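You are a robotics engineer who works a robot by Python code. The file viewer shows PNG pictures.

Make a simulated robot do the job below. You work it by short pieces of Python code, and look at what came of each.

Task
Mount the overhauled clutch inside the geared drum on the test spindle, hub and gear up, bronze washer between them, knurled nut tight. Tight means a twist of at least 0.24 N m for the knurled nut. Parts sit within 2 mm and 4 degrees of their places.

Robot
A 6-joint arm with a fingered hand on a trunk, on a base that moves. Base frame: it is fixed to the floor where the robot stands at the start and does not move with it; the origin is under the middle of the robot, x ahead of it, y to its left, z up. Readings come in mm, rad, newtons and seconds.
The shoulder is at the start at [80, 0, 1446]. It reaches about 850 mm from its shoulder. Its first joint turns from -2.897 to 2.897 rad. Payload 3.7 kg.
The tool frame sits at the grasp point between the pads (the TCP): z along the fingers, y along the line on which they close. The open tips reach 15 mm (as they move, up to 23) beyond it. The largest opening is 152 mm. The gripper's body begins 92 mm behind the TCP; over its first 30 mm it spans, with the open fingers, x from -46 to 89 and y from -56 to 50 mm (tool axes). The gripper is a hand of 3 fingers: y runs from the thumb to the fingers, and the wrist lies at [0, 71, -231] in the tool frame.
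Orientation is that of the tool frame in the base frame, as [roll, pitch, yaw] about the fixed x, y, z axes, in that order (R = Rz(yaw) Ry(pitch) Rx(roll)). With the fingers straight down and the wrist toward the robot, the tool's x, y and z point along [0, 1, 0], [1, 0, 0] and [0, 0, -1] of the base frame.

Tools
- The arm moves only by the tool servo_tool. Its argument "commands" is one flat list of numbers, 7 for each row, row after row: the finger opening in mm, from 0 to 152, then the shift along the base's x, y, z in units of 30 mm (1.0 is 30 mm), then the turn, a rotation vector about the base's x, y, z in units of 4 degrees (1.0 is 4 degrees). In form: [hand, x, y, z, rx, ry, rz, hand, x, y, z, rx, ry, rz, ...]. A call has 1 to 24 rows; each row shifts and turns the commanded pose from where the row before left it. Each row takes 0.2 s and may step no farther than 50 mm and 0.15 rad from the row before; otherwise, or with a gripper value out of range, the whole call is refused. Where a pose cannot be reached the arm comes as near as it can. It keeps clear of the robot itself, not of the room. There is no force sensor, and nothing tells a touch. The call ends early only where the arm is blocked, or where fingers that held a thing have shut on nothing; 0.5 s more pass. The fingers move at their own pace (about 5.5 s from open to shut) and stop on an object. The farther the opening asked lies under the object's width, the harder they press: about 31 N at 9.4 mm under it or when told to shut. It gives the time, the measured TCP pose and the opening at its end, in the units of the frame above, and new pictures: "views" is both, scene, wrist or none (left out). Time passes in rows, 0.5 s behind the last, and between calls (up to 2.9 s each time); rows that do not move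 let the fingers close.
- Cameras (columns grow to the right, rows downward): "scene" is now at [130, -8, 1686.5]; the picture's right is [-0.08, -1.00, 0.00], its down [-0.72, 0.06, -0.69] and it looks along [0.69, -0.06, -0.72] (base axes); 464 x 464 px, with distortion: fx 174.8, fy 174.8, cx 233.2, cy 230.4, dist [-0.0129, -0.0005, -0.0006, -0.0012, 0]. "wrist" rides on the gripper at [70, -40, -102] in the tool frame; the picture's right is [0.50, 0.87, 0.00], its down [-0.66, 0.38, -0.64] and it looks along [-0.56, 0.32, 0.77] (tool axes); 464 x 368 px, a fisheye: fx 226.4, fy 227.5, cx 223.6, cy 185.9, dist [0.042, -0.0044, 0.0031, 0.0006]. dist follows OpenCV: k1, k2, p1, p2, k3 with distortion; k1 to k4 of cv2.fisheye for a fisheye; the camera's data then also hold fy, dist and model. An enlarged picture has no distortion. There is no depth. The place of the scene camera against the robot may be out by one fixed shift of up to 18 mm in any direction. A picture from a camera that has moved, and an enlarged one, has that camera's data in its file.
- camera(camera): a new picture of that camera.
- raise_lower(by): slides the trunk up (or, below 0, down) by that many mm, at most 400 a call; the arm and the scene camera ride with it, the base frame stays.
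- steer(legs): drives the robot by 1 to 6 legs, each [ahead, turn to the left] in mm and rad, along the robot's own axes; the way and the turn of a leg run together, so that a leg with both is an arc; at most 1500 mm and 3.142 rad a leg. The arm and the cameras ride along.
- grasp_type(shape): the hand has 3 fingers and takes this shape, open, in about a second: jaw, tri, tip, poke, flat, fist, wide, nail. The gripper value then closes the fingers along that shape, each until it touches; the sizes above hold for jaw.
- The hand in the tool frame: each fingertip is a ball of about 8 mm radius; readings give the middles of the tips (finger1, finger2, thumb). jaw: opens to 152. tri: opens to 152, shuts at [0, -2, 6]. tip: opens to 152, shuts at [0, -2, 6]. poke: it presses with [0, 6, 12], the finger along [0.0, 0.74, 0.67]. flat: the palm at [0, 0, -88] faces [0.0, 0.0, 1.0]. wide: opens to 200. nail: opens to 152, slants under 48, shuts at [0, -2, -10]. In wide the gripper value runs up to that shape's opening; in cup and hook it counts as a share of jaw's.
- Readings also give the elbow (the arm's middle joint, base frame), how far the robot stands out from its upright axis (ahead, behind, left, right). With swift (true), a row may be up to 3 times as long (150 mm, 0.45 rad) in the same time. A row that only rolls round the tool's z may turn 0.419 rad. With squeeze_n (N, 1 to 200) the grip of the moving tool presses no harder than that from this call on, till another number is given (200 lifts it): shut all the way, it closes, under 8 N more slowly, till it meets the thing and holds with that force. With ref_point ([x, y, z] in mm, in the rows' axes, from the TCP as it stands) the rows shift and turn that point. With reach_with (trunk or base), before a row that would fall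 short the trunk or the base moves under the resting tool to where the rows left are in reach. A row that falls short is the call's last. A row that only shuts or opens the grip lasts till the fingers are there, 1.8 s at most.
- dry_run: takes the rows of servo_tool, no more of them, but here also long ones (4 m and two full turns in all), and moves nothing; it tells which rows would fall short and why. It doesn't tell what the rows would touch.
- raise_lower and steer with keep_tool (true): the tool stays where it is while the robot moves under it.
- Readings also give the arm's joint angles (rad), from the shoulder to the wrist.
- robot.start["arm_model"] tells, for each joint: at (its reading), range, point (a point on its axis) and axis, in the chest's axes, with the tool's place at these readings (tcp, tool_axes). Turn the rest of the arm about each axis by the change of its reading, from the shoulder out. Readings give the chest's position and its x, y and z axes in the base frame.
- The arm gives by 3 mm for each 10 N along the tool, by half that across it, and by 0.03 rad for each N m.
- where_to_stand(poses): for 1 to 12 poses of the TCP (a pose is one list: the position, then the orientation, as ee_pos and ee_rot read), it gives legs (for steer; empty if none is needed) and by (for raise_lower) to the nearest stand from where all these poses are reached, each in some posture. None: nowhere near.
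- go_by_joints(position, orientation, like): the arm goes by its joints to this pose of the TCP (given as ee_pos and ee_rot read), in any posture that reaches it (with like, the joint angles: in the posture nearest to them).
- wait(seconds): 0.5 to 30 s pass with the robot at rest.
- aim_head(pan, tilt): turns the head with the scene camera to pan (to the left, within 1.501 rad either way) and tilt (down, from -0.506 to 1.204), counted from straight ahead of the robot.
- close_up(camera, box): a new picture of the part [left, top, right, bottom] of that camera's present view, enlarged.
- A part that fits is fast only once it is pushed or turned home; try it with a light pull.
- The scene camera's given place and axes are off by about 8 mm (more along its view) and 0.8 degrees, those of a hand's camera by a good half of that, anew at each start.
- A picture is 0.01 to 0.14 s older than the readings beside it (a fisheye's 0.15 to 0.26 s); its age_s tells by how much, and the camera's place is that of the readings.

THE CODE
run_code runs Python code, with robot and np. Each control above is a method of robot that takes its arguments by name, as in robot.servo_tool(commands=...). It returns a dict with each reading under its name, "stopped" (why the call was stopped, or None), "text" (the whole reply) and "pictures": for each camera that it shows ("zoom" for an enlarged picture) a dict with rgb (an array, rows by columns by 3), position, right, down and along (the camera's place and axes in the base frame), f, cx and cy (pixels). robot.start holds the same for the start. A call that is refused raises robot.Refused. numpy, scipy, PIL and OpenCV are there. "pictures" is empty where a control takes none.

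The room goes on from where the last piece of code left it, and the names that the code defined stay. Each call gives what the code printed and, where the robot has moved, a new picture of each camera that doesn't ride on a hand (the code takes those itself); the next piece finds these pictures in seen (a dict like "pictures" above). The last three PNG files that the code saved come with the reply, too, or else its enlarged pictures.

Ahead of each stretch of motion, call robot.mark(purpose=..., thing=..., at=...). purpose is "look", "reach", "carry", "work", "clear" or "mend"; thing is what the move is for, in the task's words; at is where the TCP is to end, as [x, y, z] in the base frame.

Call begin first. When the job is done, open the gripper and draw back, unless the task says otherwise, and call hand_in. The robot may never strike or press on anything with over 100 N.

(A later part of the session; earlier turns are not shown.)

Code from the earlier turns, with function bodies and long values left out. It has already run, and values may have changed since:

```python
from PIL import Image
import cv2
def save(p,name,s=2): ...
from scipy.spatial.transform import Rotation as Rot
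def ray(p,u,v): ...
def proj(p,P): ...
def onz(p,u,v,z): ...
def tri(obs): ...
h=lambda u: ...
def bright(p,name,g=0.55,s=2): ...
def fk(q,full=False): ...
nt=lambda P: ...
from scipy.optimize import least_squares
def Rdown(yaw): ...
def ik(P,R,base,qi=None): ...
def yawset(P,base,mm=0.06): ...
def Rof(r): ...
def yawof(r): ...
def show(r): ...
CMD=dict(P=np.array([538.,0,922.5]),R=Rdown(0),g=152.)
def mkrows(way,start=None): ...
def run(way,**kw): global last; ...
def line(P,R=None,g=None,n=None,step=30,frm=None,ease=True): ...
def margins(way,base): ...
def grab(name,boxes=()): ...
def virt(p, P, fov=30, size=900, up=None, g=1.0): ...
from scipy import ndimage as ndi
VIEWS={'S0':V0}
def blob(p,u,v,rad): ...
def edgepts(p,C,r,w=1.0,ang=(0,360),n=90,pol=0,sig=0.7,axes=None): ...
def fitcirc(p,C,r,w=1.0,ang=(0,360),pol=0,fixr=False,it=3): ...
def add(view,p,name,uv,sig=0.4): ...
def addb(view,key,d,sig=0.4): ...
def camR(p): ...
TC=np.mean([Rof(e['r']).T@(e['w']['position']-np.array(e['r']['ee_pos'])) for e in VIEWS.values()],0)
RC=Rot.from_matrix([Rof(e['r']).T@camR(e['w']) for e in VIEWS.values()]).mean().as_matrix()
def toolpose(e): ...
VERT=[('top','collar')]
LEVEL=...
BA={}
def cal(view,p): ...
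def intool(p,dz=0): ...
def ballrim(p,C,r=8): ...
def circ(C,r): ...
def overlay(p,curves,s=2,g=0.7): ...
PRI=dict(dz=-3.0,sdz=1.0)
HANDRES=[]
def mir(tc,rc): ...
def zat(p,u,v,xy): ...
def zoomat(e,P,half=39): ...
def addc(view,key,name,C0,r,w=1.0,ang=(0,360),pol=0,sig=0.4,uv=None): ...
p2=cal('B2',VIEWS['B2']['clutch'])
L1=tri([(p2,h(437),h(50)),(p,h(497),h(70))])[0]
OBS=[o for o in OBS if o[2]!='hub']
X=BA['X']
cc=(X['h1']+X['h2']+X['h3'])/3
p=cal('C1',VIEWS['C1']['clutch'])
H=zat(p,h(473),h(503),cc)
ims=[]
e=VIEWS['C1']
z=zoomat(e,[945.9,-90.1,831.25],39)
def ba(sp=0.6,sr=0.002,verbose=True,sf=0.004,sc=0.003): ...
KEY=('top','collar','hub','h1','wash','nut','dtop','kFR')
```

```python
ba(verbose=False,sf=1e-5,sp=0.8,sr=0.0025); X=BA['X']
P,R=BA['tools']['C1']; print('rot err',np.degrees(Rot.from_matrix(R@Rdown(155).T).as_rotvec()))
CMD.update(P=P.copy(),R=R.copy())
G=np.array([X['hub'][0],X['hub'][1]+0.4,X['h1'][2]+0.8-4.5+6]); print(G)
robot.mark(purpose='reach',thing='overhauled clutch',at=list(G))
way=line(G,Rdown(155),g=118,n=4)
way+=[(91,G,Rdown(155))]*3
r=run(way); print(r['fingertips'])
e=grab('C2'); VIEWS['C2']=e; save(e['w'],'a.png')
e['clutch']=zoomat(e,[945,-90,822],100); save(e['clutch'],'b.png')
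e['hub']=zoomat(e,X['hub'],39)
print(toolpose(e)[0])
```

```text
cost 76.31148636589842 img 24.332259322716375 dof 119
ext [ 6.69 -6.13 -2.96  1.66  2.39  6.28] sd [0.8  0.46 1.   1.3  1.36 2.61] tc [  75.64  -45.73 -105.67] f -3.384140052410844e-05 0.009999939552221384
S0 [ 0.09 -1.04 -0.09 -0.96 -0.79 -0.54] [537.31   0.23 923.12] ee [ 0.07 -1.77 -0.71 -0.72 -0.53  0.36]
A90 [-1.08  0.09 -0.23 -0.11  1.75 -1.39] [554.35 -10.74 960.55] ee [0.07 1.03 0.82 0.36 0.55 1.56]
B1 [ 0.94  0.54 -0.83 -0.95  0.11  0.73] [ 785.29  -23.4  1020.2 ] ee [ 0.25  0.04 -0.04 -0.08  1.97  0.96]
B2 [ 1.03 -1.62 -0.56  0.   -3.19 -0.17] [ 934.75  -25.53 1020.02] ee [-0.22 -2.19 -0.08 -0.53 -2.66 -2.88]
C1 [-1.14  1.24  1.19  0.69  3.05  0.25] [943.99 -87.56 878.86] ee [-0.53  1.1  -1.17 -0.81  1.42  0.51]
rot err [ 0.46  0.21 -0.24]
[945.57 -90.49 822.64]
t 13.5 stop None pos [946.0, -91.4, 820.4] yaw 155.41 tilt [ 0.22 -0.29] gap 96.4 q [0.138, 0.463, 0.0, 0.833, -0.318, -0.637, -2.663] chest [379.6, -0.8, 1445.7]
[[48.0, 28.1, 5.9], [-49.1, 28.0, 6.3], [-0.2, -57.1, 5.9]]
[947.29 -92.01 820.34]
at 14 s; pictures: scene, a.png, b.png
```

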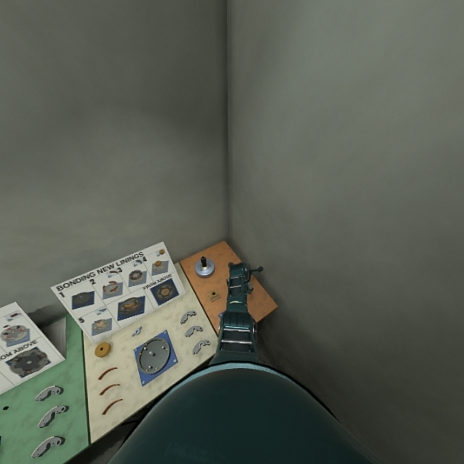

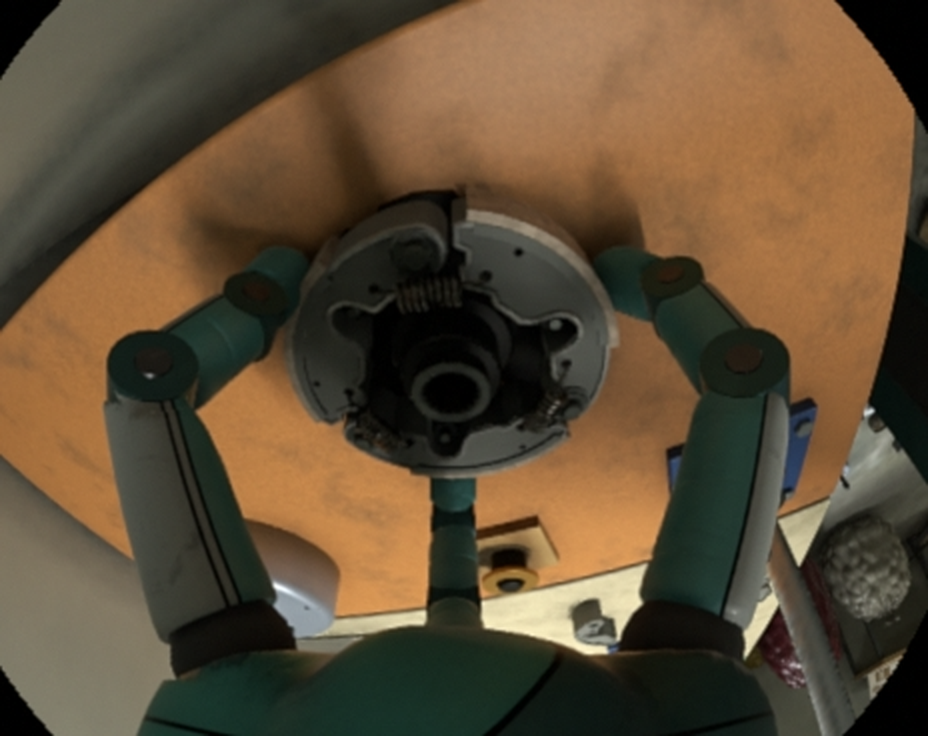

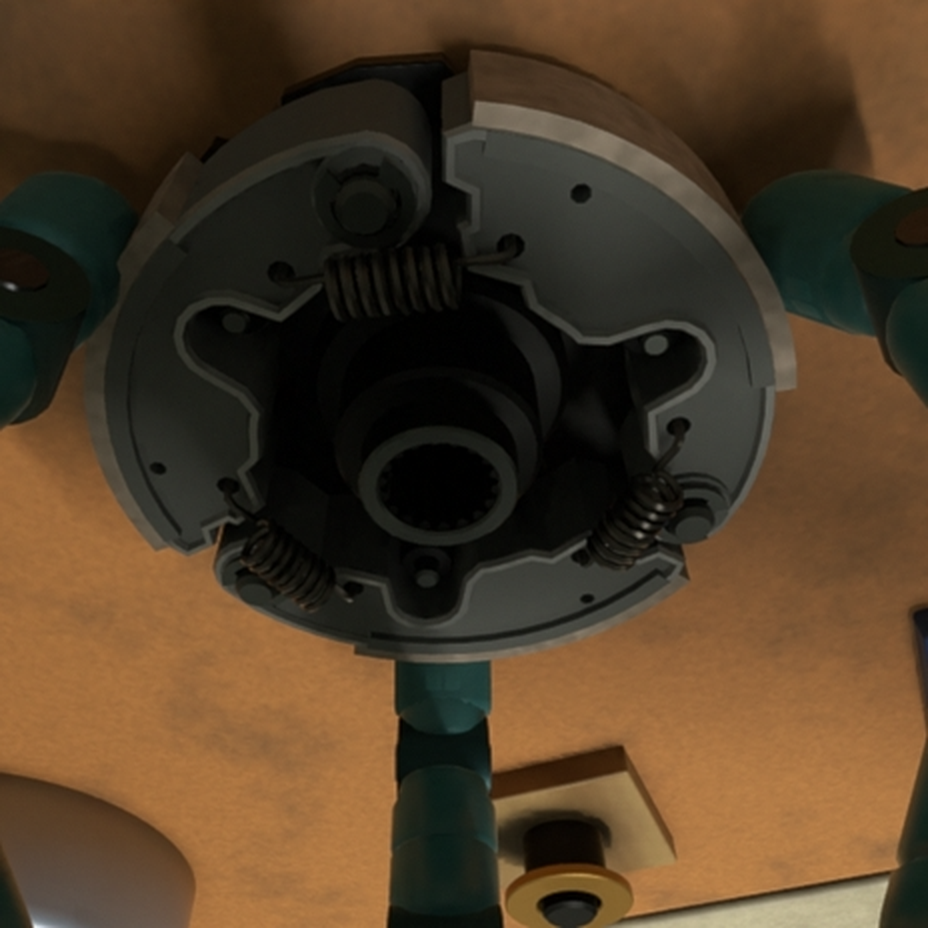

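```python
X=BA['X']; hub0=X['hub'].copy()
p1=cal('C1',VIEWS['C1']['clutch']); p2=cal('B2',VIEWS['B2']['clutch'])
CL={n:X[n]-hub0 for n in ('h1','h2','h3','hub')}
for n,(a,b) in dict(L1=((437,50),(497,70)),L2=((755,360),(838,390)),L3=((197,210),(189,196)),L4=((210,667),(178,603)),L5=((407,810),(388,734)),p1=((631,341),(693,348)),p2=((265,361),(261,331)),p3=((466,708),(464,643)),v1=((361,167),(394,187)),v2=((689,546),(740,552))).items():
    P,rs=tri([(p2,h(a[0]),h(a[1])),(p1,h(b[0]),h(b[1]))]); CL[n]=P-hub0; print(n,CL[n],rs)
def pnp(obs,t0):
    # obs: (picture, model point, uv, sigma); gives the model's pose in the pictures' frame
    def res(x):
        R=Rot.from_rotvec(x[3:]/100).as_matrix()
        return np.concatenate([(proj(p,R@M+x[:3])[0]-np.array(uv))/s for p,M,uv,s in obs])
    s=least_squares(res,np.r_[t0,0,0,0],loss='soft_l1',f_scale=2)
    return s.x[:3],np.degrees(s.x[3:]/100),np.round(s.fun,1)
e=VIEWS['C2']; q=intool(e['clutch'])
ob=[(q,CL[n],blob(q,u,v,rad),0.4) for n,(u,v,rad) in dict(h1=(581,193,9),h2=(158,468,6),h3=(587,598,5),p1=(656,345,10)).items()]
ob+=[(q,CL[n],(h(u),h(v)),1) for n,(u,v) in dict(L1=(475,100),L2=(795,388),L5=(354,652),p2=(236,322),p3=(427,578),v1=(361,212),v2=(694,525)).items()]
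t,rv,rs=pnp(ob,[0,0,-10]); print('in tool',t,rv,rs)
print(fitcirc(intool(e['hub']),t,11,0.8,pol=-1))
BASE=(379.7,-0.8,-0.003,1445.5)
P0=CMD['P'].copy(); S=X['top'].copy(); Hov=np.array([S[0],S[1],1002])
way=[]
for a,z in [(0,6),(0,22),(0.03,52),(0.1,88),(0.2,122),(0.34,152),(0.5,172),(0.67,181),(0.82,182),(0.94,181),(1,Hov[2]-P0[2])]:
    way.append((86,np.r_[P0[:2]+a*(Hov-P0)[:2],P0[2]+z],Rdown(155)))
print(margins(way,BASE)); print(robot.dry_run(commands=mkrows(way))['text'])
```

```text
L1 [  1.09 -51.63 -10.57] [0.2, 0.2]
L2 [-49.13 -15.96  -9.19] [0.0, 0.0]
L3 [ 38.44 -34.56 -10.37] [0.0, 0.0]
L4 [44.4  26.67 -9.79] [0.2, 0.2]
L5 [10.36 50.59 -9.39] [0.1, 0.1]
p1 [-29.28 -18.34 -14.32] [0.1, 0.1]
p2 [ 30.5  -16.25 -14.21] [0.0, 0.0]
p3 [ -1.26  34.4  -14.55] [0.0, 0.0]
v1 [ 12.64 -38.96  -5.73] [0.1, 0.1]
v2 [-40.11   8.53  -5.62] [0.1, 0.1]
in tool [-1.11 -0.61 -9.67] [-97.69 151.49  -0.39] [-0.1  0.   0.2 -0.2  0.1 -0.9 -0.   0.2 -0.9 -0.5  0.6  0.8  0.8  1.3
 -1.1  0.4 -0.1  0.2  1.9 -0.4 -1.2  0.5]
(array([-0.68, -0.81, -9.67]), np.float64(11.397366254553914), 0.03332679993636045, 90)
[0.32 0.29 0.25 0.21 0.19 0.17 0.17 0.18 0.2  0.22 0.24]
every row is in reach
fingertips at the last pose, as now bent (base frame): [[741.0, -53.0, 995.0], [782.0, 35.0, 995.0], [838.0, -45.0, 995.0]]
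at 14 s; pictures: scene
```

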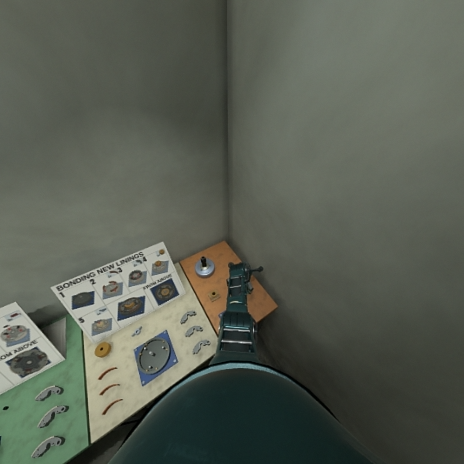

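```python
robot.mark(purpose='carry',thing='overhauled clutch',at=[786,-20,878])
r=run(way); print(r['fingertips'])
e=grab('C3'); VIEWS['C3']=e; save(e['w'],'a.png')
Pt,Rt=toolpose(e); print(Pt)
e['clutch']=zoomat(e,Pt,100); save(e['clutch'],'b.png')
e['hub']=zoomat(e,Pt+[0,0,10],39)
z=robot.close_up(camera='scene', box=[195,265,272,342]); zs4=z['pictures']['zoom']; bright(zs4,'c.png',g=0.7)
```

```text
t 16.2 stop None pos [786.7, -22.4, 1000.9] yaw 155.35 tilt [ 0.48 -0.28] gap 95.9 q [-0.038, -0.012, 0.0, 2.218, -0.297, -1.555, -2.772] chest [380.1, -0.8, 1445.7]
[[48.0, 28.1, 5.9], [-49.1, 28.0, 6.3], [-0.2, -57.1, 5.9]]
[ 787.08  -23.44 1000.76]
at 16 s; pictures: scene, a.png, b.png, c.png
```

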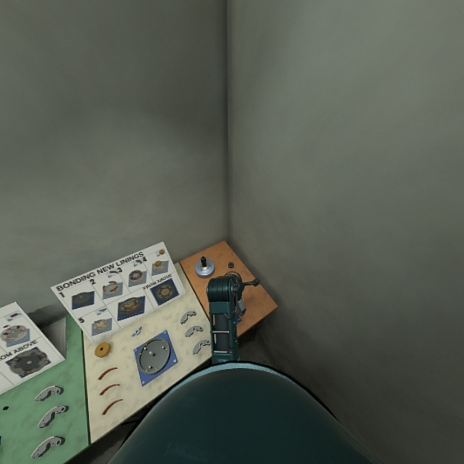

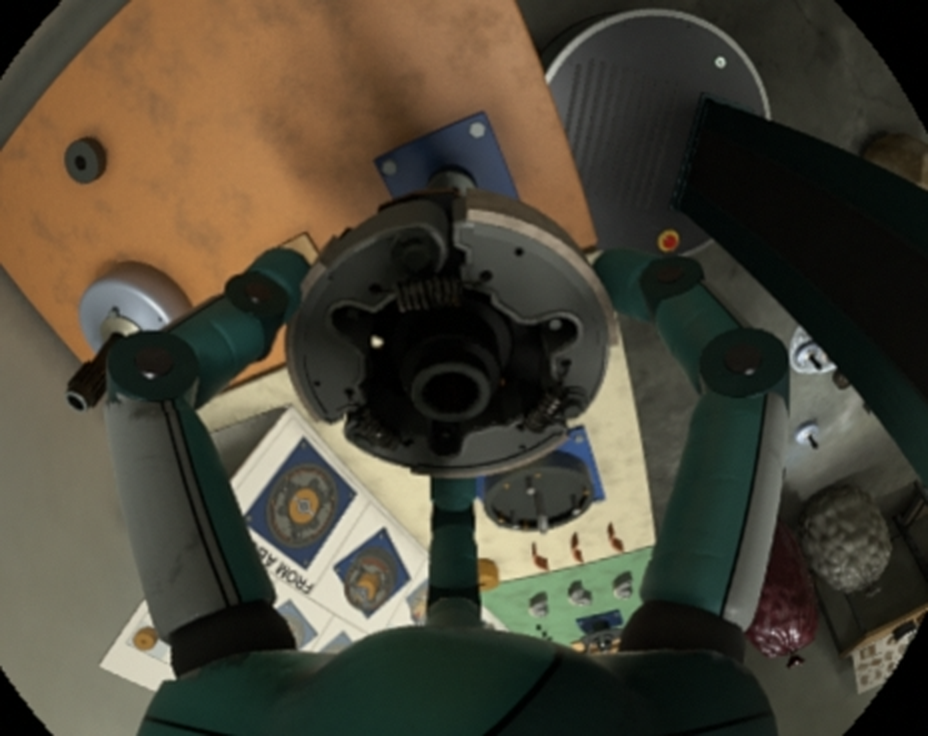

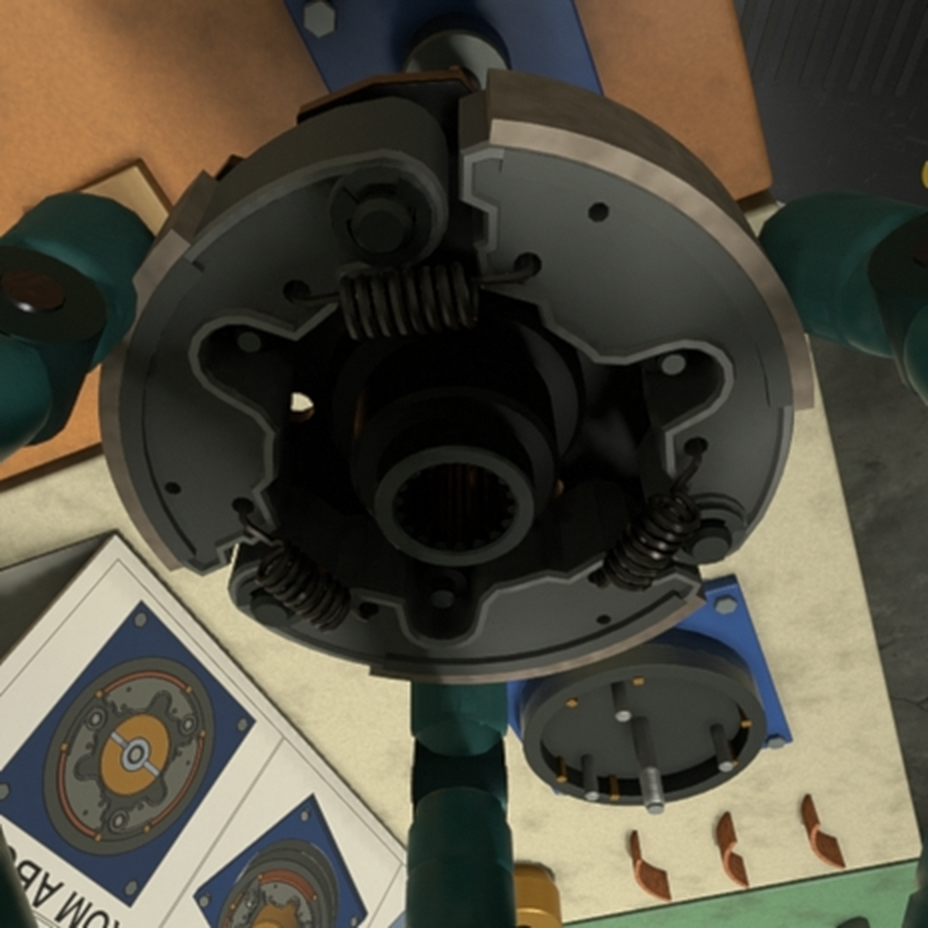

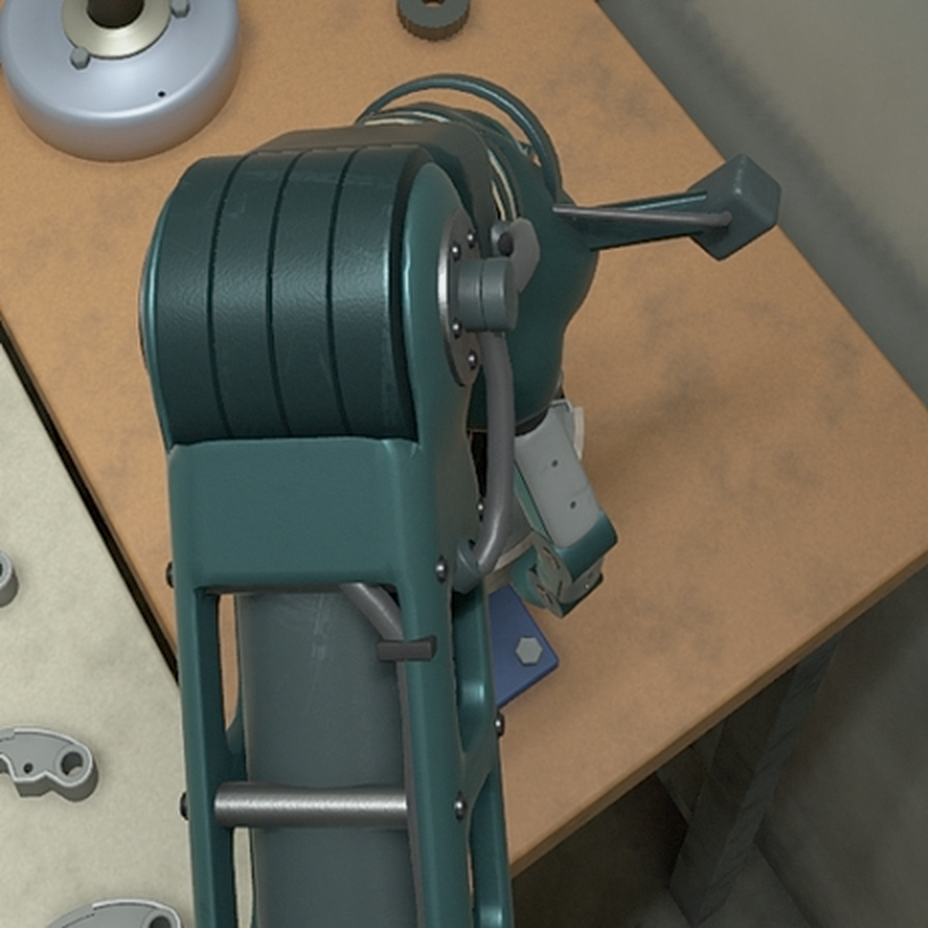

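```python
FEAT=dict(bFR=('b',4.7),bFL=('b',4.7),bBR=('b',4.7),bBL=('b',4.7),wb=('b',4.7),wb2=('b',4.7),wpin=('b',3.3),dhole=('h',1.5),nut=('c',6.3,0),dtop=('c',8.3,1),wash=('c',8.3,1),top=('c',5.0,0))
for n in ('s2b','s2c','s3b','s3c','s1b','s1c'): FEAT[n]=('h',1.7)
for n in ('s2d','s3d','s1d'): FEAT[n]=('h',1.2)
def measure(view,names,half=30,search=4.0,init={}):
    e=VIEWS[view]; tiles=[]; out={}
    for n in names:
        P=BA['X'][n] if n in BA['X'] else init[n]
        z=e.get('f_'+n) or zoomat(e,P,half); e['f_'+n]=z; q=cal(view,z); k=FEAT[n]; rad=k[1]
        # rectify on the feature's plane, 0.1 mm per cell
        m=int((rad*1.6+search+1)*10); gy,gx=np.mgrid[-m:m+1,-m:m+1]/10
        uv=proj(q,np.stack([P[0]+gx.ravel(),P[1]+gy.ravel(),np.full(gx.size,P[2])],1)).reshape(*gx.shape,2).astype('float32')
        im=cv2.remap(np.asarray(z['rgb']).astype('float32'),uv[...,0],uv[...,1],cv2.INTER_LINEAR,borderMode=cv2.BORDER_REPLICATE)
        if k[0]=='b':
            s=im.min(2)-0.7*(im.max(2)-im.min(2))
        else: s=-im.mean(2) if n!='top' else im.min(2)-(im.max(2)-im.min(2))
        t=int(rad*14); ty,tx=np.mgrid[-t:t+1,-t:t+1]/10; d=np.hypot(tx,ty); a=(d<rad)&(d>0.5*rad*(k[0]=='c')); b=(d>=rad)&(d<1.3*rad)
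        sc=cv2.filter2D(s,-1,(a/a.sum()-b/b.sum()).astype('float32')); sc[np.hypot(gx,gy)>search]=-1e9
        iy,ix=np.unravel_index(np.argmax(sc),sc.shape); C=P+[gx[iy,ix],gy[iy,ix],0]
        if k[0]=='c': C,rr,_,_=fitcirc(q,C,rad,0.7,pol=k[2])
        else:
            d=np.hypot(gx-gx[iy,ix],gy-gy[iy,ix]); ims=cv2.GaussianBlur(im,(0,0),1.5); ci=np.median(ims[d<0.5*rad],0); dist=np.linalg.norm(ims-ci,axis=2)
            thr=0.5*np.percentile(dist[(d>1.2*rad)&(d<1.4*rad)],15 if k[0]=='b' else 50)
            lab,_=ndi.label(ndi.binary_opening((dist<thr)&(d<1.3*rad),iterations=2)); M=ndi.binary_fill_holes(lab==lab[iy,ix]) if lab[iy,ix] else d<rad
            C=P+[gx[M].mean(),gy[M].mean(),0]
        u=proj(q,C)[0]; out[n]=(z,u)
        T_=cv2.resize((np.clip(im/255,0,1)**0.7*255).astype('uint8'),(230,230)); sc_=230/(2*m+1); c=(((C-P)[:2]*10+m+0.5)*sc_-0.5)
        cv2.circle(T_,tuple(np.round(c*16).astype(int).tolist()),int(rad*10*sc_*16),(255,0,0),1,cv2.LINE_AA,4); cv2.putText(T_,n,(3,15),0,0.5,(255,255,0)); tiles.append(T_)
    while len(tiles)%4: tiles.append(np.zeros((230,230,3),'uint8'))
    Image.fromarray(np.vstack([np.hstack(tiles[i:i+4]) for i in range(0,len(tiles),4)])).save('m.png')
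    return out
def accept(view,m,skip=()):
    global OBS
    OBS=[o for o in OBS if not(o[0]==view and o[2] in m)]
    for n,(z,u) in m.items():
        if n not in skip: add(view,z,n,u,0.6)
addb('B1','shoes',dict(wb2=(853,691,0)))
wb2=onz(cal('B1',VIEWS['B1']['shoes']),h(853),h(691),BA['X']['wb'][2])
m=measure('C3',['bFR','bBR','nut','dhole','dtop','wpin','wb2'],init=dict(wb2=wb2),search=6)
```

```text
at 16 s; pictures: m.png
```

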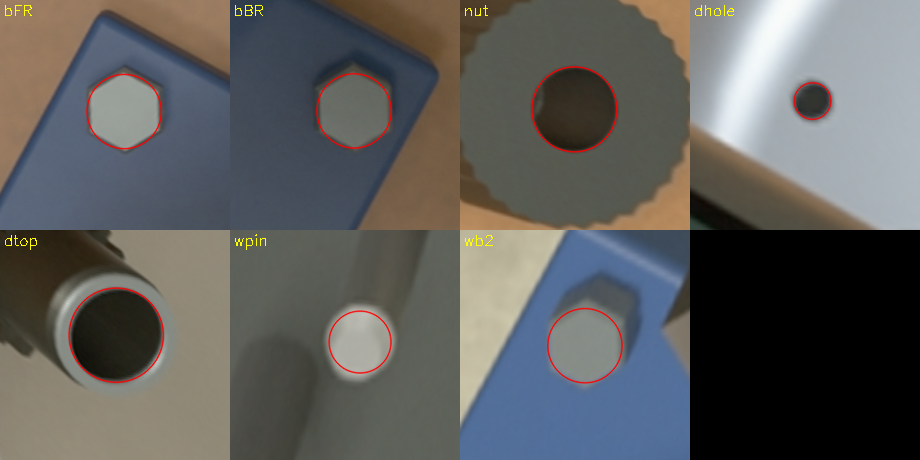

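```python
accept('C3',m); BA['X']['wb2']=wb2; LEVEL.append(('wb','wb2'))
def BAr(v=KEY): ba(verbose=v,sf=1e-5,sp=0.9,sr=0.0025)
BAr(); X=BA['X']
e=VIEWS['C3']; q=cal('C3',e['clutch'])
ob=[(q,CL[n],blob(q,u,v,rad),0.4) for n,(u,v,rad) in dict(h1=(598,211,9),h2=(173,488,6),h3=(603,619,5),p1=(673,364,10)).items()]
ob+=[(q,CL[n],(h(u),h(v)),1) for n,(u,v) in dict(L1=(491,118),L2=(813,407),L5=(369,673),p2=(251,341),p3=(442,598),v1=(377,230),v2=(711,546)).items()]
Pt,Rt=BA['tools']['C3']
t,rv,rs=pnp(ob,Pt+[0,0,10]); print('clutch',t,rv,rs,'in tool',Rt.T@(t-Pt))
print(fitcirc(cal('C3',e['hub']),t,11.2,0.8,pol=-1),fitcirc(cal('C3',e['hub']),t,8.8,0.6,pol=1))
print('bottom',t+Rot.from_rotvec(np.radians(rv)).apply([0,0,-33]),'spindle',X['top'])
print('tool rot err',np.degrees(Rot.from_matrix(Rt@Rdown(155).T).as_rotvec()), Pt-CMD['P'])
e['collar']=zoomat(e,X['collar'],30); q=cal('C3',e['collar'])
Image.fromarray(overlay(q,[circ(X['collar'],16),circ(X['collar'],7.5)])).save('a.png')
```

```text
cost 78.13107882014287 img 24.29006240096625 dof 140
ext [ 6.54 -5.97 -2.98  1.97  2.41  6.23] sd [0.79 0.46 1.   1.23 1.31 2.61] tc [  75.49  -45.57 -105.69] f -2.4604594849665517e-05 0.009999936664003863
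S0 [ 0.23 -1.01 -0.08 -0.84 -0.85 -0.32] [537.45   0.26 923.13] ee [ 0.07 -1.77 -0.71 -0.72 -0.53  0.36]
A90 [-0.99  0.11 -0.2  -0.25  1.69 -1.59] [554.43 -10.72 960.57] ee [0.07 1.03 0.82 0.36 0.55 1.56]
B1 [ 1.28  0.47 -1.06 -0.72  0.5   0.68] [ 785.63  -23.48 1019.98] ee [ 0.25  0.04 -0.04 -0.08  1.97  0.96]
B2 [ 1.19 -1.72 -0.79  0.32 -3.05 -0.27] [ 934.91  -25.63 1019.8 ] ee [-0.22 -2.19 -0.08 -0.53 -2.66 -2.88]
C1 [-0.98  1.25  1.12  0.61  3.05  0.09] [944.15 -87.55 878.79] ee [-0.53  1.1  -1.17 -0.81  1.42  0.51]
C3 [-1.09  0.53  0.48 -1.45 -1.09  0.96] [ 785.98  -22.91 1001.24] ee [-0.38  1.04  0.14 -2.64 -1.03  0.81]
collar [786.28 -20.38 825.56] [0.41 0.55 1.29]
dtop [1057.96  103.53  915.78] [0.78 1.12 1.21]
h1 [ 932.27 -132.15  820.42] [0.65 0.85 1.2 ]
hub [945.69 -90.79 831.27] [0.59 0.85 1.21]
kFR [890.1   20.36 804.92] [0.47 0.7  1.24]
nut [1071.46  -46.4   813.73] [0.85 1.08 1.33]
top [786.26 -20.4  963.71] [0.4  0.55 1.09]
wash [900.    53.4  822.71] [0.45 0.7  1.21]
clutch [ 786.86  -21.97 1010.75] [-0.19 -0.16 -0.39] [-0.3  0.  -0.  -0.3  0.2 -1.  -0.   0.  -0.3 -0.5  0.5  1.4  0.8  1.3
 -1.1  0.3  0.1  0.6  2.1 -0.2 -1.1  0.4] in tool [-1.22 -0.49 -9.5 ]
(array([ 786.94,  -22.48, 1010.75]), np.float64(11.32561448601503), 0.03902374110542883, 90) (array([ 786.85,  -22.1 , 1010.75]), np.float64(8.914409719284986), 0.02684422110043272, 89)
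bottom [786.95 -22.08 977.75] spindle [786.26 -20.4  963.71]
tool rot err [-0.21 -0.48  0.36] [ 0.02 -2.46 -0.76]
at 16 s; pictures: a.png
```

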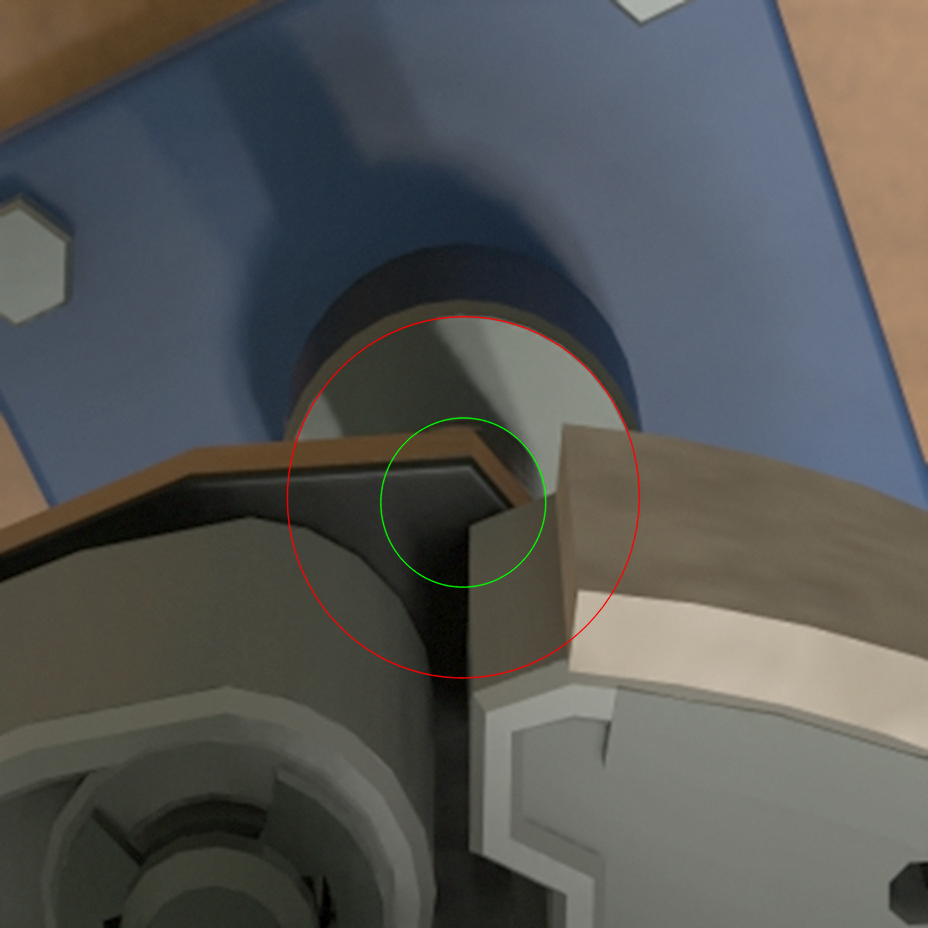

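```python
def rotd(v): return Rot.from_rotvec(np.radians(v)).as_matrix()
P0=CMD['P'].copy(); R1=rotd([0.19,0.16,0])@CMD['R']; d=np.array([-0.65,1.7,0])
way=[(86,P0+d+[0,0,-7],R1),(86,P0+d+[0,0,-15],R1),(86,P0+d+[0,0,-23],R1),(86,P0+d+[0,0,-31],R1)]
r=run(way)
e=grab('C4'); VIEWS['C4']=e
Pt,Rt=toolpose(e); print(Pt)
e['hub']=zoomat(e,Pt+[0,0,10],39); bright(e['hub'],'a.png')
m=measure('C4',['bFR','bBR','nut','dhole','dtop','wpin','wb2'],search=6)
```

```text
t 17.5 stop None pos [787.2, -21.1, 968.5] yaw 155.35 tilt [ 0.37 -0.23] gap 95.9 q [-0.045, -0.056, 0.0, 2.135, -0.304, -1.436, -2.728] chest [380.2, -0.8, 1445.7]
[784.92 -20.38 968.22]
at 18 s; pictures: scene, a.png, m.png
```

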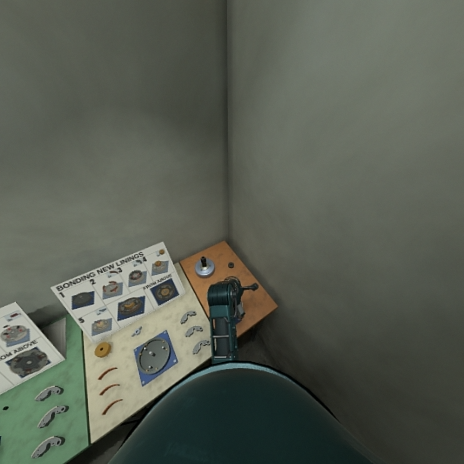

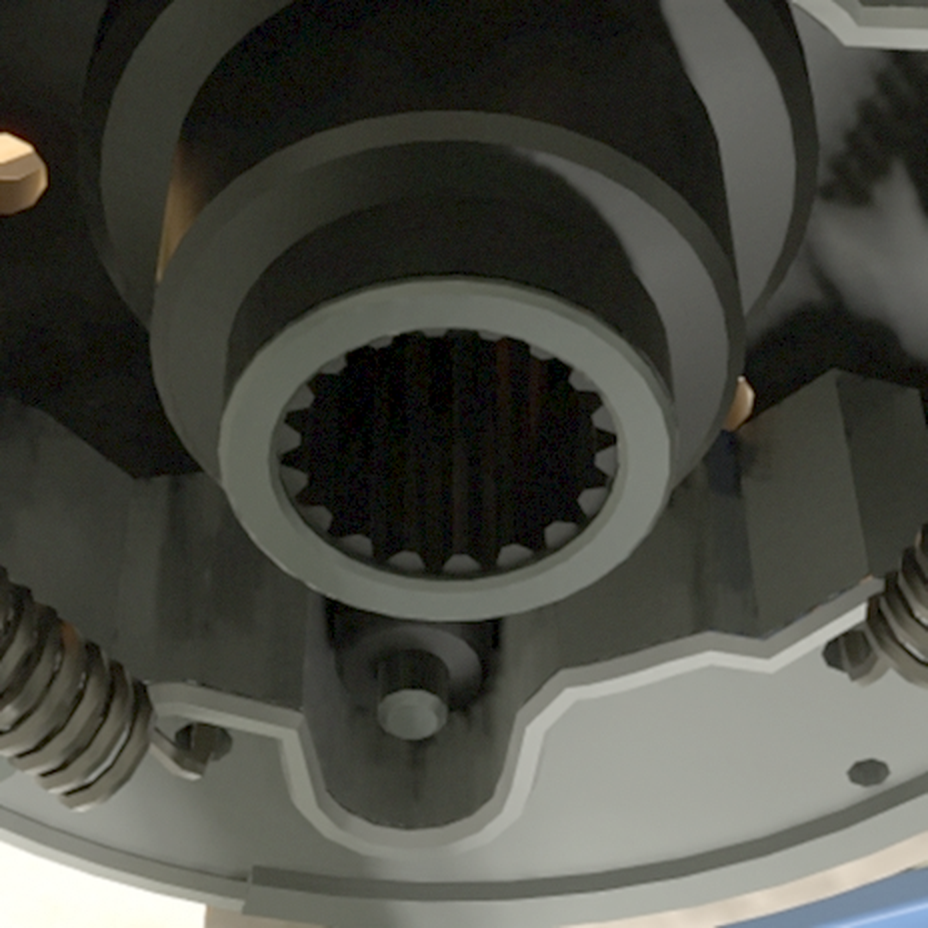

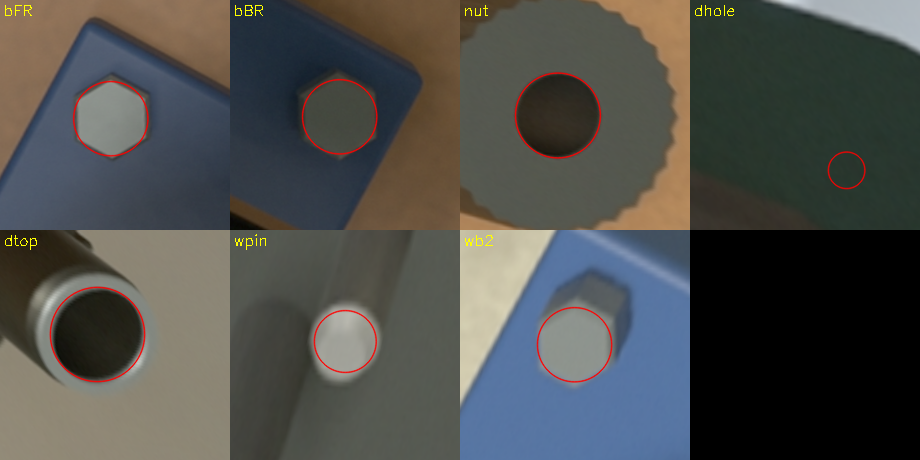

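```python
accept('C4',m,skip=('dhole',))
import io,contextlib
def BAq():
    b=io.StringIO()
    with contextlib.redirect_stdout(b): BAr()
    print('\n'.join(l for l in b.getvalue().splitlines() if l.split()[0] in ('cost','ext','big','top',list(VIEWS)[-1])))
BAq(); X=BA['X']
P3,R3=BA['tools']['C3']; P4,R4=BA['tools']['C4']
q=cal('C3',VIEWS['C3']['clutch']); t,rv,rs=pnp([(q,)+o[1:] for o in ob],P3+[0,0,10])
hubT=R3.T@(t-P3); axT=R3.T@rotd(rv)@[0,0,1]
t4=P4+R4@hubT; print(t4,np.degrees(R4@axT)[:2],t4-33*R4@axT,X['top'])
print(fitcirc(cal('C4',VIEWS['C4']['hub']),t4,8.8,0.6,pol=1), P4-CMD['P'])
```

```text
cost 87.12296689423164 img 24.840673773055983 dof 158
ext [ 6.52 -5.88 -2.99  2.36  2.38  6.32] sd [0.76 0.45 1.   1.18 1.29 2.56] tc [  75.47  -45.48 -105.7 ] f -1.4870492681455632e-05 0.009999933715864651
C4 [ 0.41 -0.5   0.92 -0.77 -1.92  0.63] [785.33 -20.89 969.14] ee [ 2.28 -0.72  0.28 -2.35 -2.11  1.34]
top [786.42 -20.37 963.53] [0.38 0.55 1.09]
[786.2  -19.92 978.64] [-0.06  0.13] [786.23 -19.99 945.64] [786.42 -20.37 963.53]
(array([786.22, -20.02, 978.64]), np.float64(8.90725036303497), 0.033591441814937895, 89) [ 0.01 -2.14 -1.86]
at 18 s; pictures: none, as the robot has not moved
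```

```python
P0=CMD['P'].copy(); R1=CMD['R']; d=np.array([0.15,-0.35,0])
r=run([(86,P0+d+[0,0,-z],R1) for z in (4,9,14,20)])
e=grab('C5'); VIEWS['C5']=e
Pt,Rt=toolpose(e); print(Pt)
e['hub']=zoomat(e,Pt+[0,0,10],39); bright(e['hub'],'a.png')
q=intool(e['hub']); print(hubT,fitcirc(q,hubT,11.3,0.6,pol=-1))
```

```text
t 19.6 stop None pos [784.9, -20.7, 950.2] yaw 155.35 tilt [ 0.37 -0.23] gap 95.9 q [-0.044, -0.079, 0.0, 2.082, -0.307, -1.365, -2.707] chest [380.3, 0.2, 1445.4]
[784.75 -21.24 951.36]
[-1.25 -0.45 -9.49] (array([-0.82, -0.76, -9.49]), np.float64(11.371023927516736), 0.03012469276700802, 88)
at 20 s; pictures: scene, a.png
```

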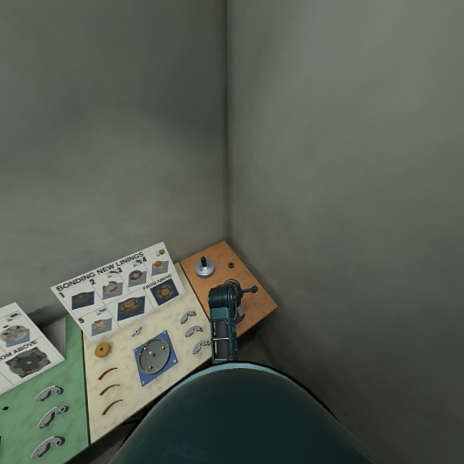

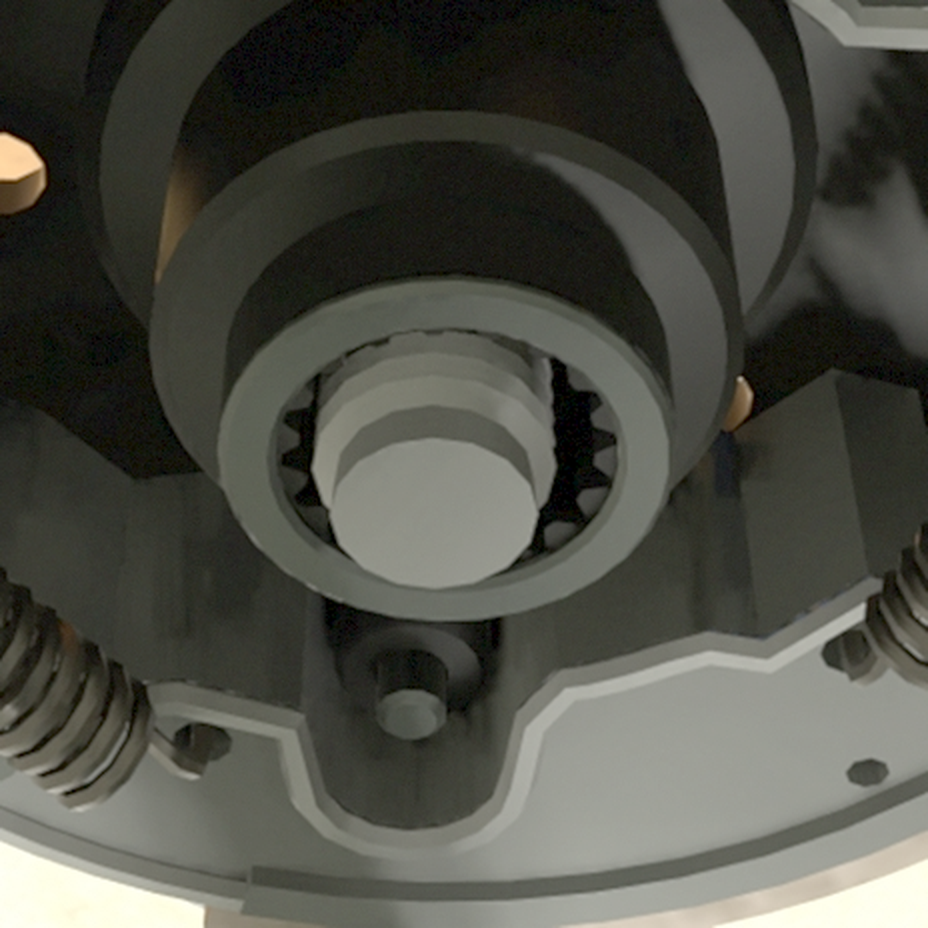

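```python
P0=CMD['P'].copy(); R1=CMD['R']; d=np.array([0.6,0,0])
r=run([(86,P0+d+[0,0,-z],R1) for z in (8,21,36,50,61,68,72)])
e=grab('C6'); VIEWS['C6']=e
Pt,Rt=toolpose(e); print(Pt); save(e['w'],'a.png')
e['hub']=zoomat(e,Pt+[0,0,10],39); bright(e['hub'],'b.png')
```

```text
t 21.5 stop None pos [786.1, -21.1, 878.3] yaw 155.18 tilt [ 0.25 -0.37] gap 95.8 q [-0.045, -0.106, 0.0, 1.836, -0.339, -1.105, -2.613] chest [379.9, 0.1, 1445.4]
[786.13 -19.49 879.05]
at 21 s; pictures: scene, a.png, b.png
```

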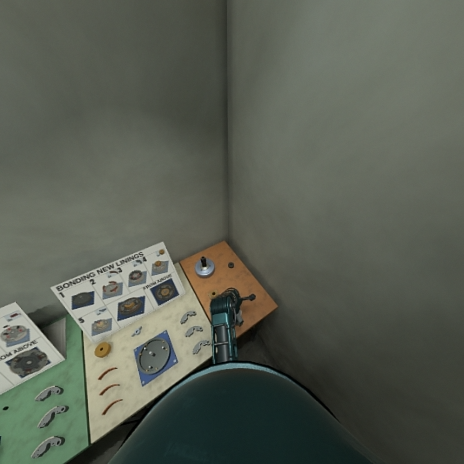

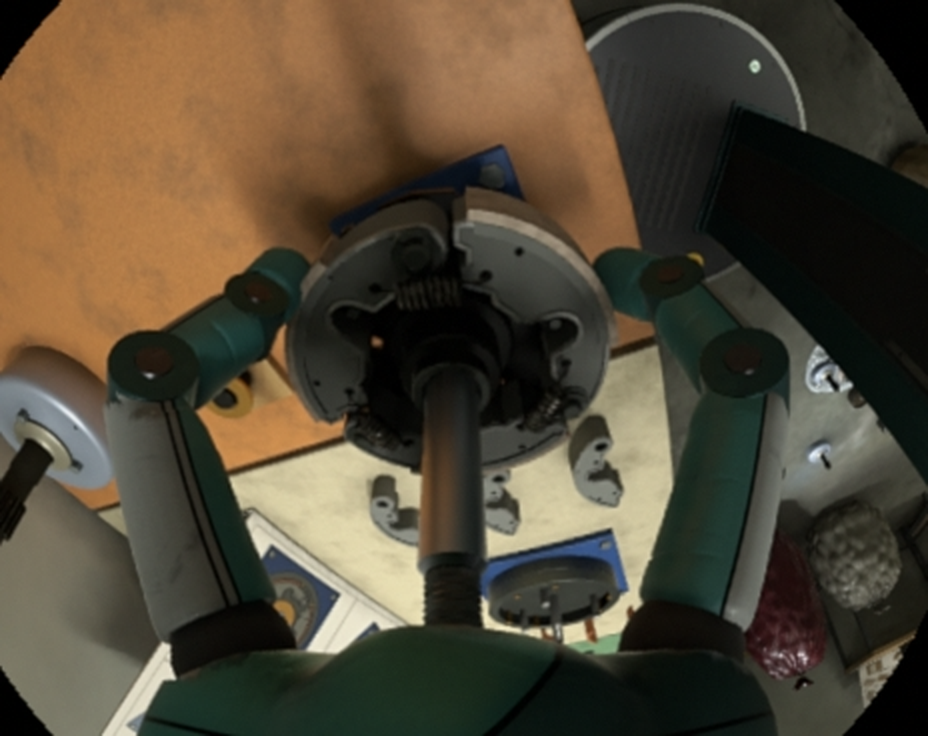

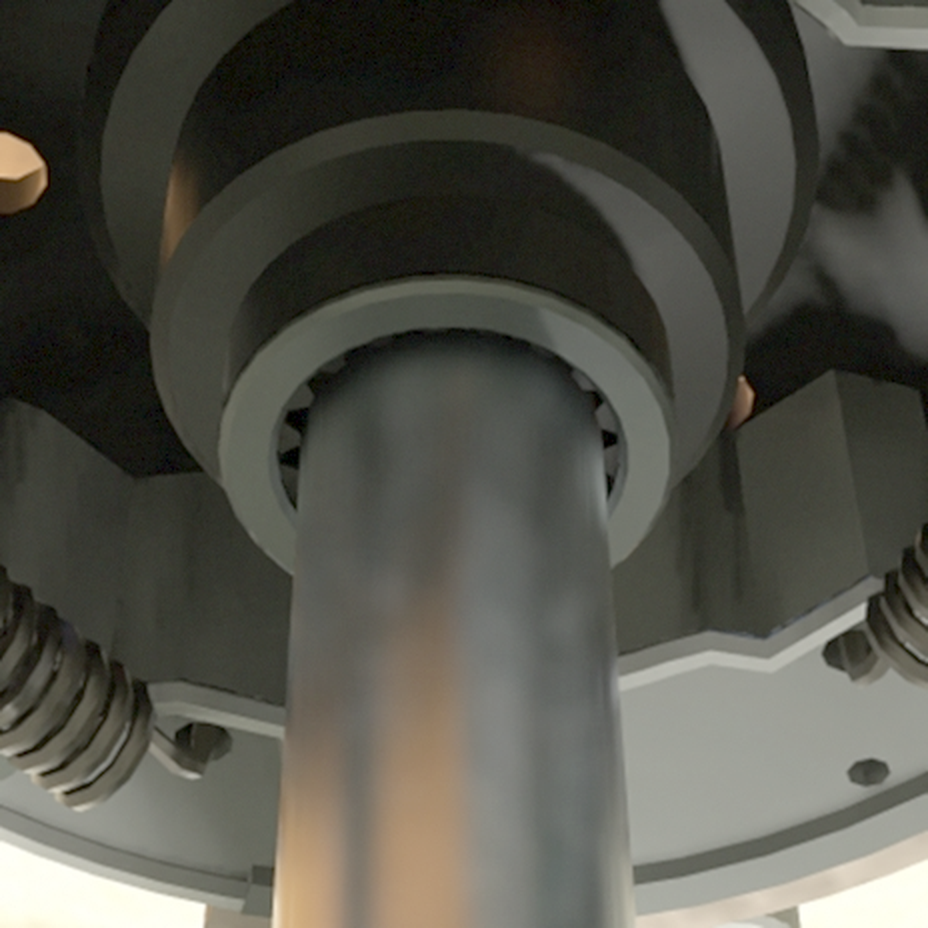

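```python
P0=CMD['P']+[0,0,-2.5]; R1=CMD['R']
r=run([(86,P0,R1),(92,P0,R1),(95.5,P0,R1),(99,P0,R1),(108,P0,R1)])
e=grab('C7'); VIEWS['C7']=e
Pt,Rt=toolpose(e); print(Pt); save(e['w'],'a.png')
e['clutch']=zoomat(e,Pt+[0,0,-28],85); bright(e['clutch'],'b.png',g=0.8)
```

```text
t 23.0 stop None pos [785.9, -18.3, 876.4] yaw 155.29 tilt [ 0.37 -0.23] gap 105.2 q [-0.045, -0.108, 0.0, 1.827, -0.34, -1.094, -2.609] chest [378.1, -0.6, 1445.4]
[786.02 -20.9  877.51]
at 23 s; pictures: scene, a.png, b.png
```

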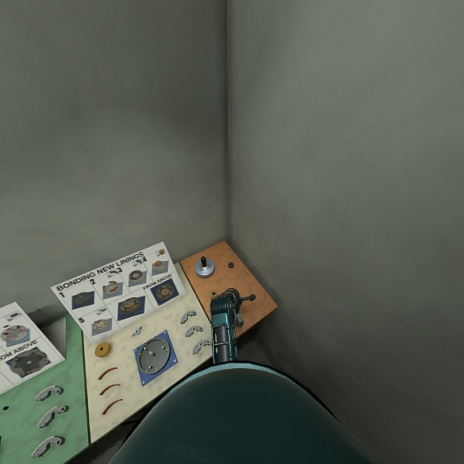

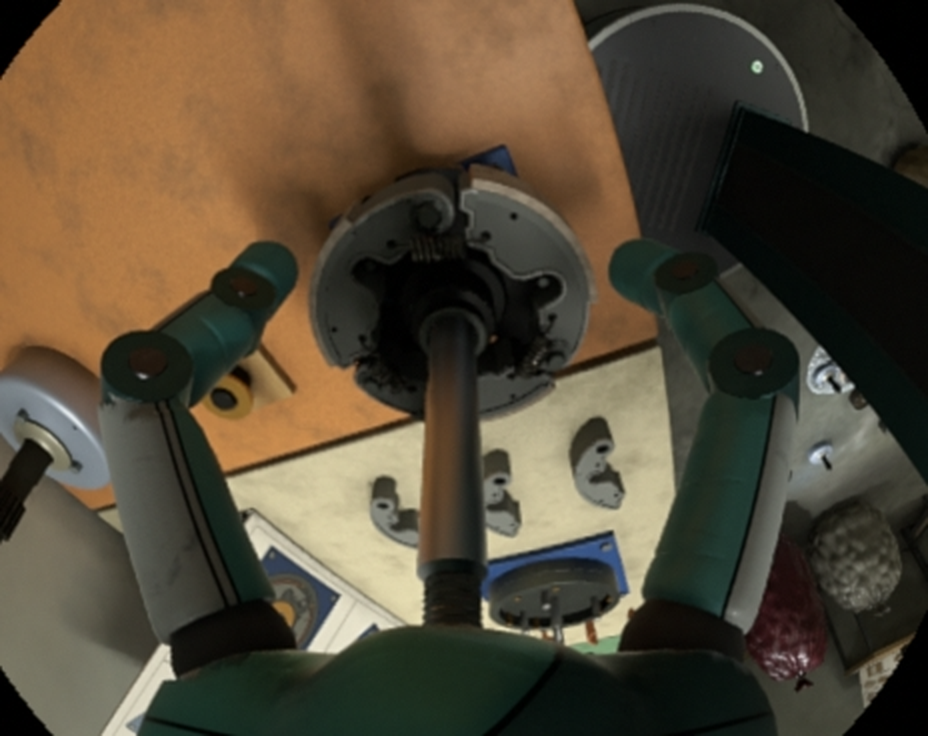

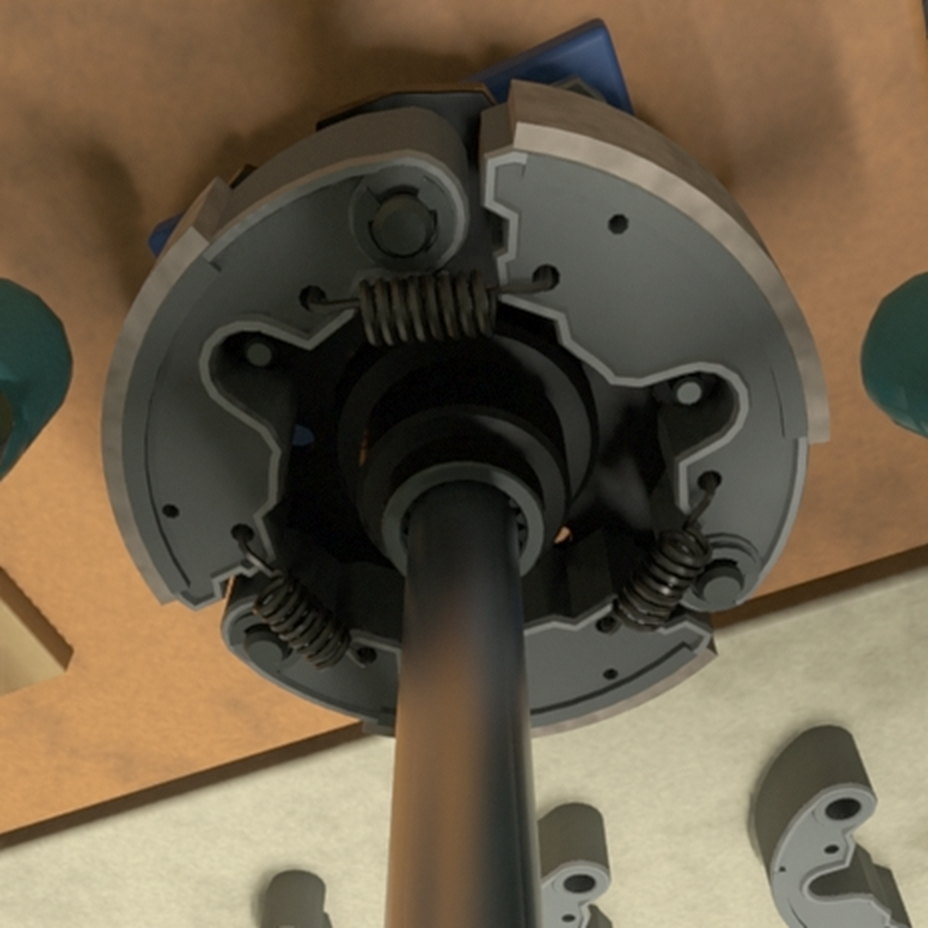

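```python
pb=cal('B1',VIEWS['B1']['shoes']); ini={n:onz(pb,*[o for o in OBS if o[0]=='B1' and o[2]==n][0][3],BA['X']['s2b'][2]) for n in ('s1b','s1c','s1d')}
BA['X'].update(ini)
m=measure('C7',['wash','dhole','s1b','s1c','s2b','s3b','wb2','wpin'],search=4)
accept('C7',m); BAq(); X=BA['X']
e=VIEWS['C7']; q=cal('C7',e['clutch'])
ob=[(q,CL[n],blob(q,u,v,rad),0.4) for n,(u,v,rad) in dict(h1=(618,224,9),h2=(171,511,6),h3=(610,674,5),p1=(688,392,10)).items()]
ob+=[(q,CL[n],(h(u),h(v)),1) for n,(u,v) in dict(L1=(515,122),L2=(830,442),L5=(362,731),p2=(259,354),v1=(401,229),v2=(721,589)).items()]
print(pnp(ob,[786,-20,860]),X['collar'])
print(X['wash'])
for v in ('B1','B2','C1'):
    q=cal(v,VIEWS[v]['washer']); print(v,fitcirc(q,X['wash'],15.8,1.0,ang=(-20,200)))
q=cal('C1',VIEWS['C1']['washer']); W=X['wash']
Image.fromarray(overlay(q,[circ(W,16),circ(W-[0,0,2],16),circ(W+[0,0,3],6),circ([W[0],W[1],X['kFR'][2]],11)])).save('a.png')
```

```text
cost 101.74781026358039 img 30.193254383554528 dof 180
ext [ 6.81 -5.96 -2.98  2.34  2.01  6.64] sd [0.73 0.45 1.   1.14 1.24 2.52] tc [  75.76  -45.56 -105.69] f -1.5223364699158453e-05 0.009999923379027503
C7 [-0.04  0.46 -0.55 -1.18 -0.98  2.31] [785.97 -20.44 876.95] ee [-0.12  2.6  -1.11 -1.1   0.48  2.  ]
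top [786.4  -20.38 963.49] [0.37 0.55 1.07]
(array([786.42, -20.14, 859.14]), array([-0.19,  0.1 , -2.47]), array([-0.3,  0.1, -0.3, -0.3,  0.1, -0.2,  0.2,  0. , -0. , -0.7, -0.3,
        0.4,  1.1,  0.7, -0.2, -0.1,  0.9,  0.8, -0.3, -0.1])) [786.43 -20.35 825.47]
[900.19  53.41 822.47]
B1 (array([900.19,  53.17, 822.47]), np.float64(16.042303242559953), 0.05598623869662589, 90)
B2 (array([900.27,  53.86, 822.47]), np.float64(15.679483563943615), 0.12593882217522356, 90)
C1 (array([900.28,  53.17, 822.47]), np.float64(15.977597811266778), 0.06658273871744846, 90)
at 23 s; pictures: m.png, a.png
```

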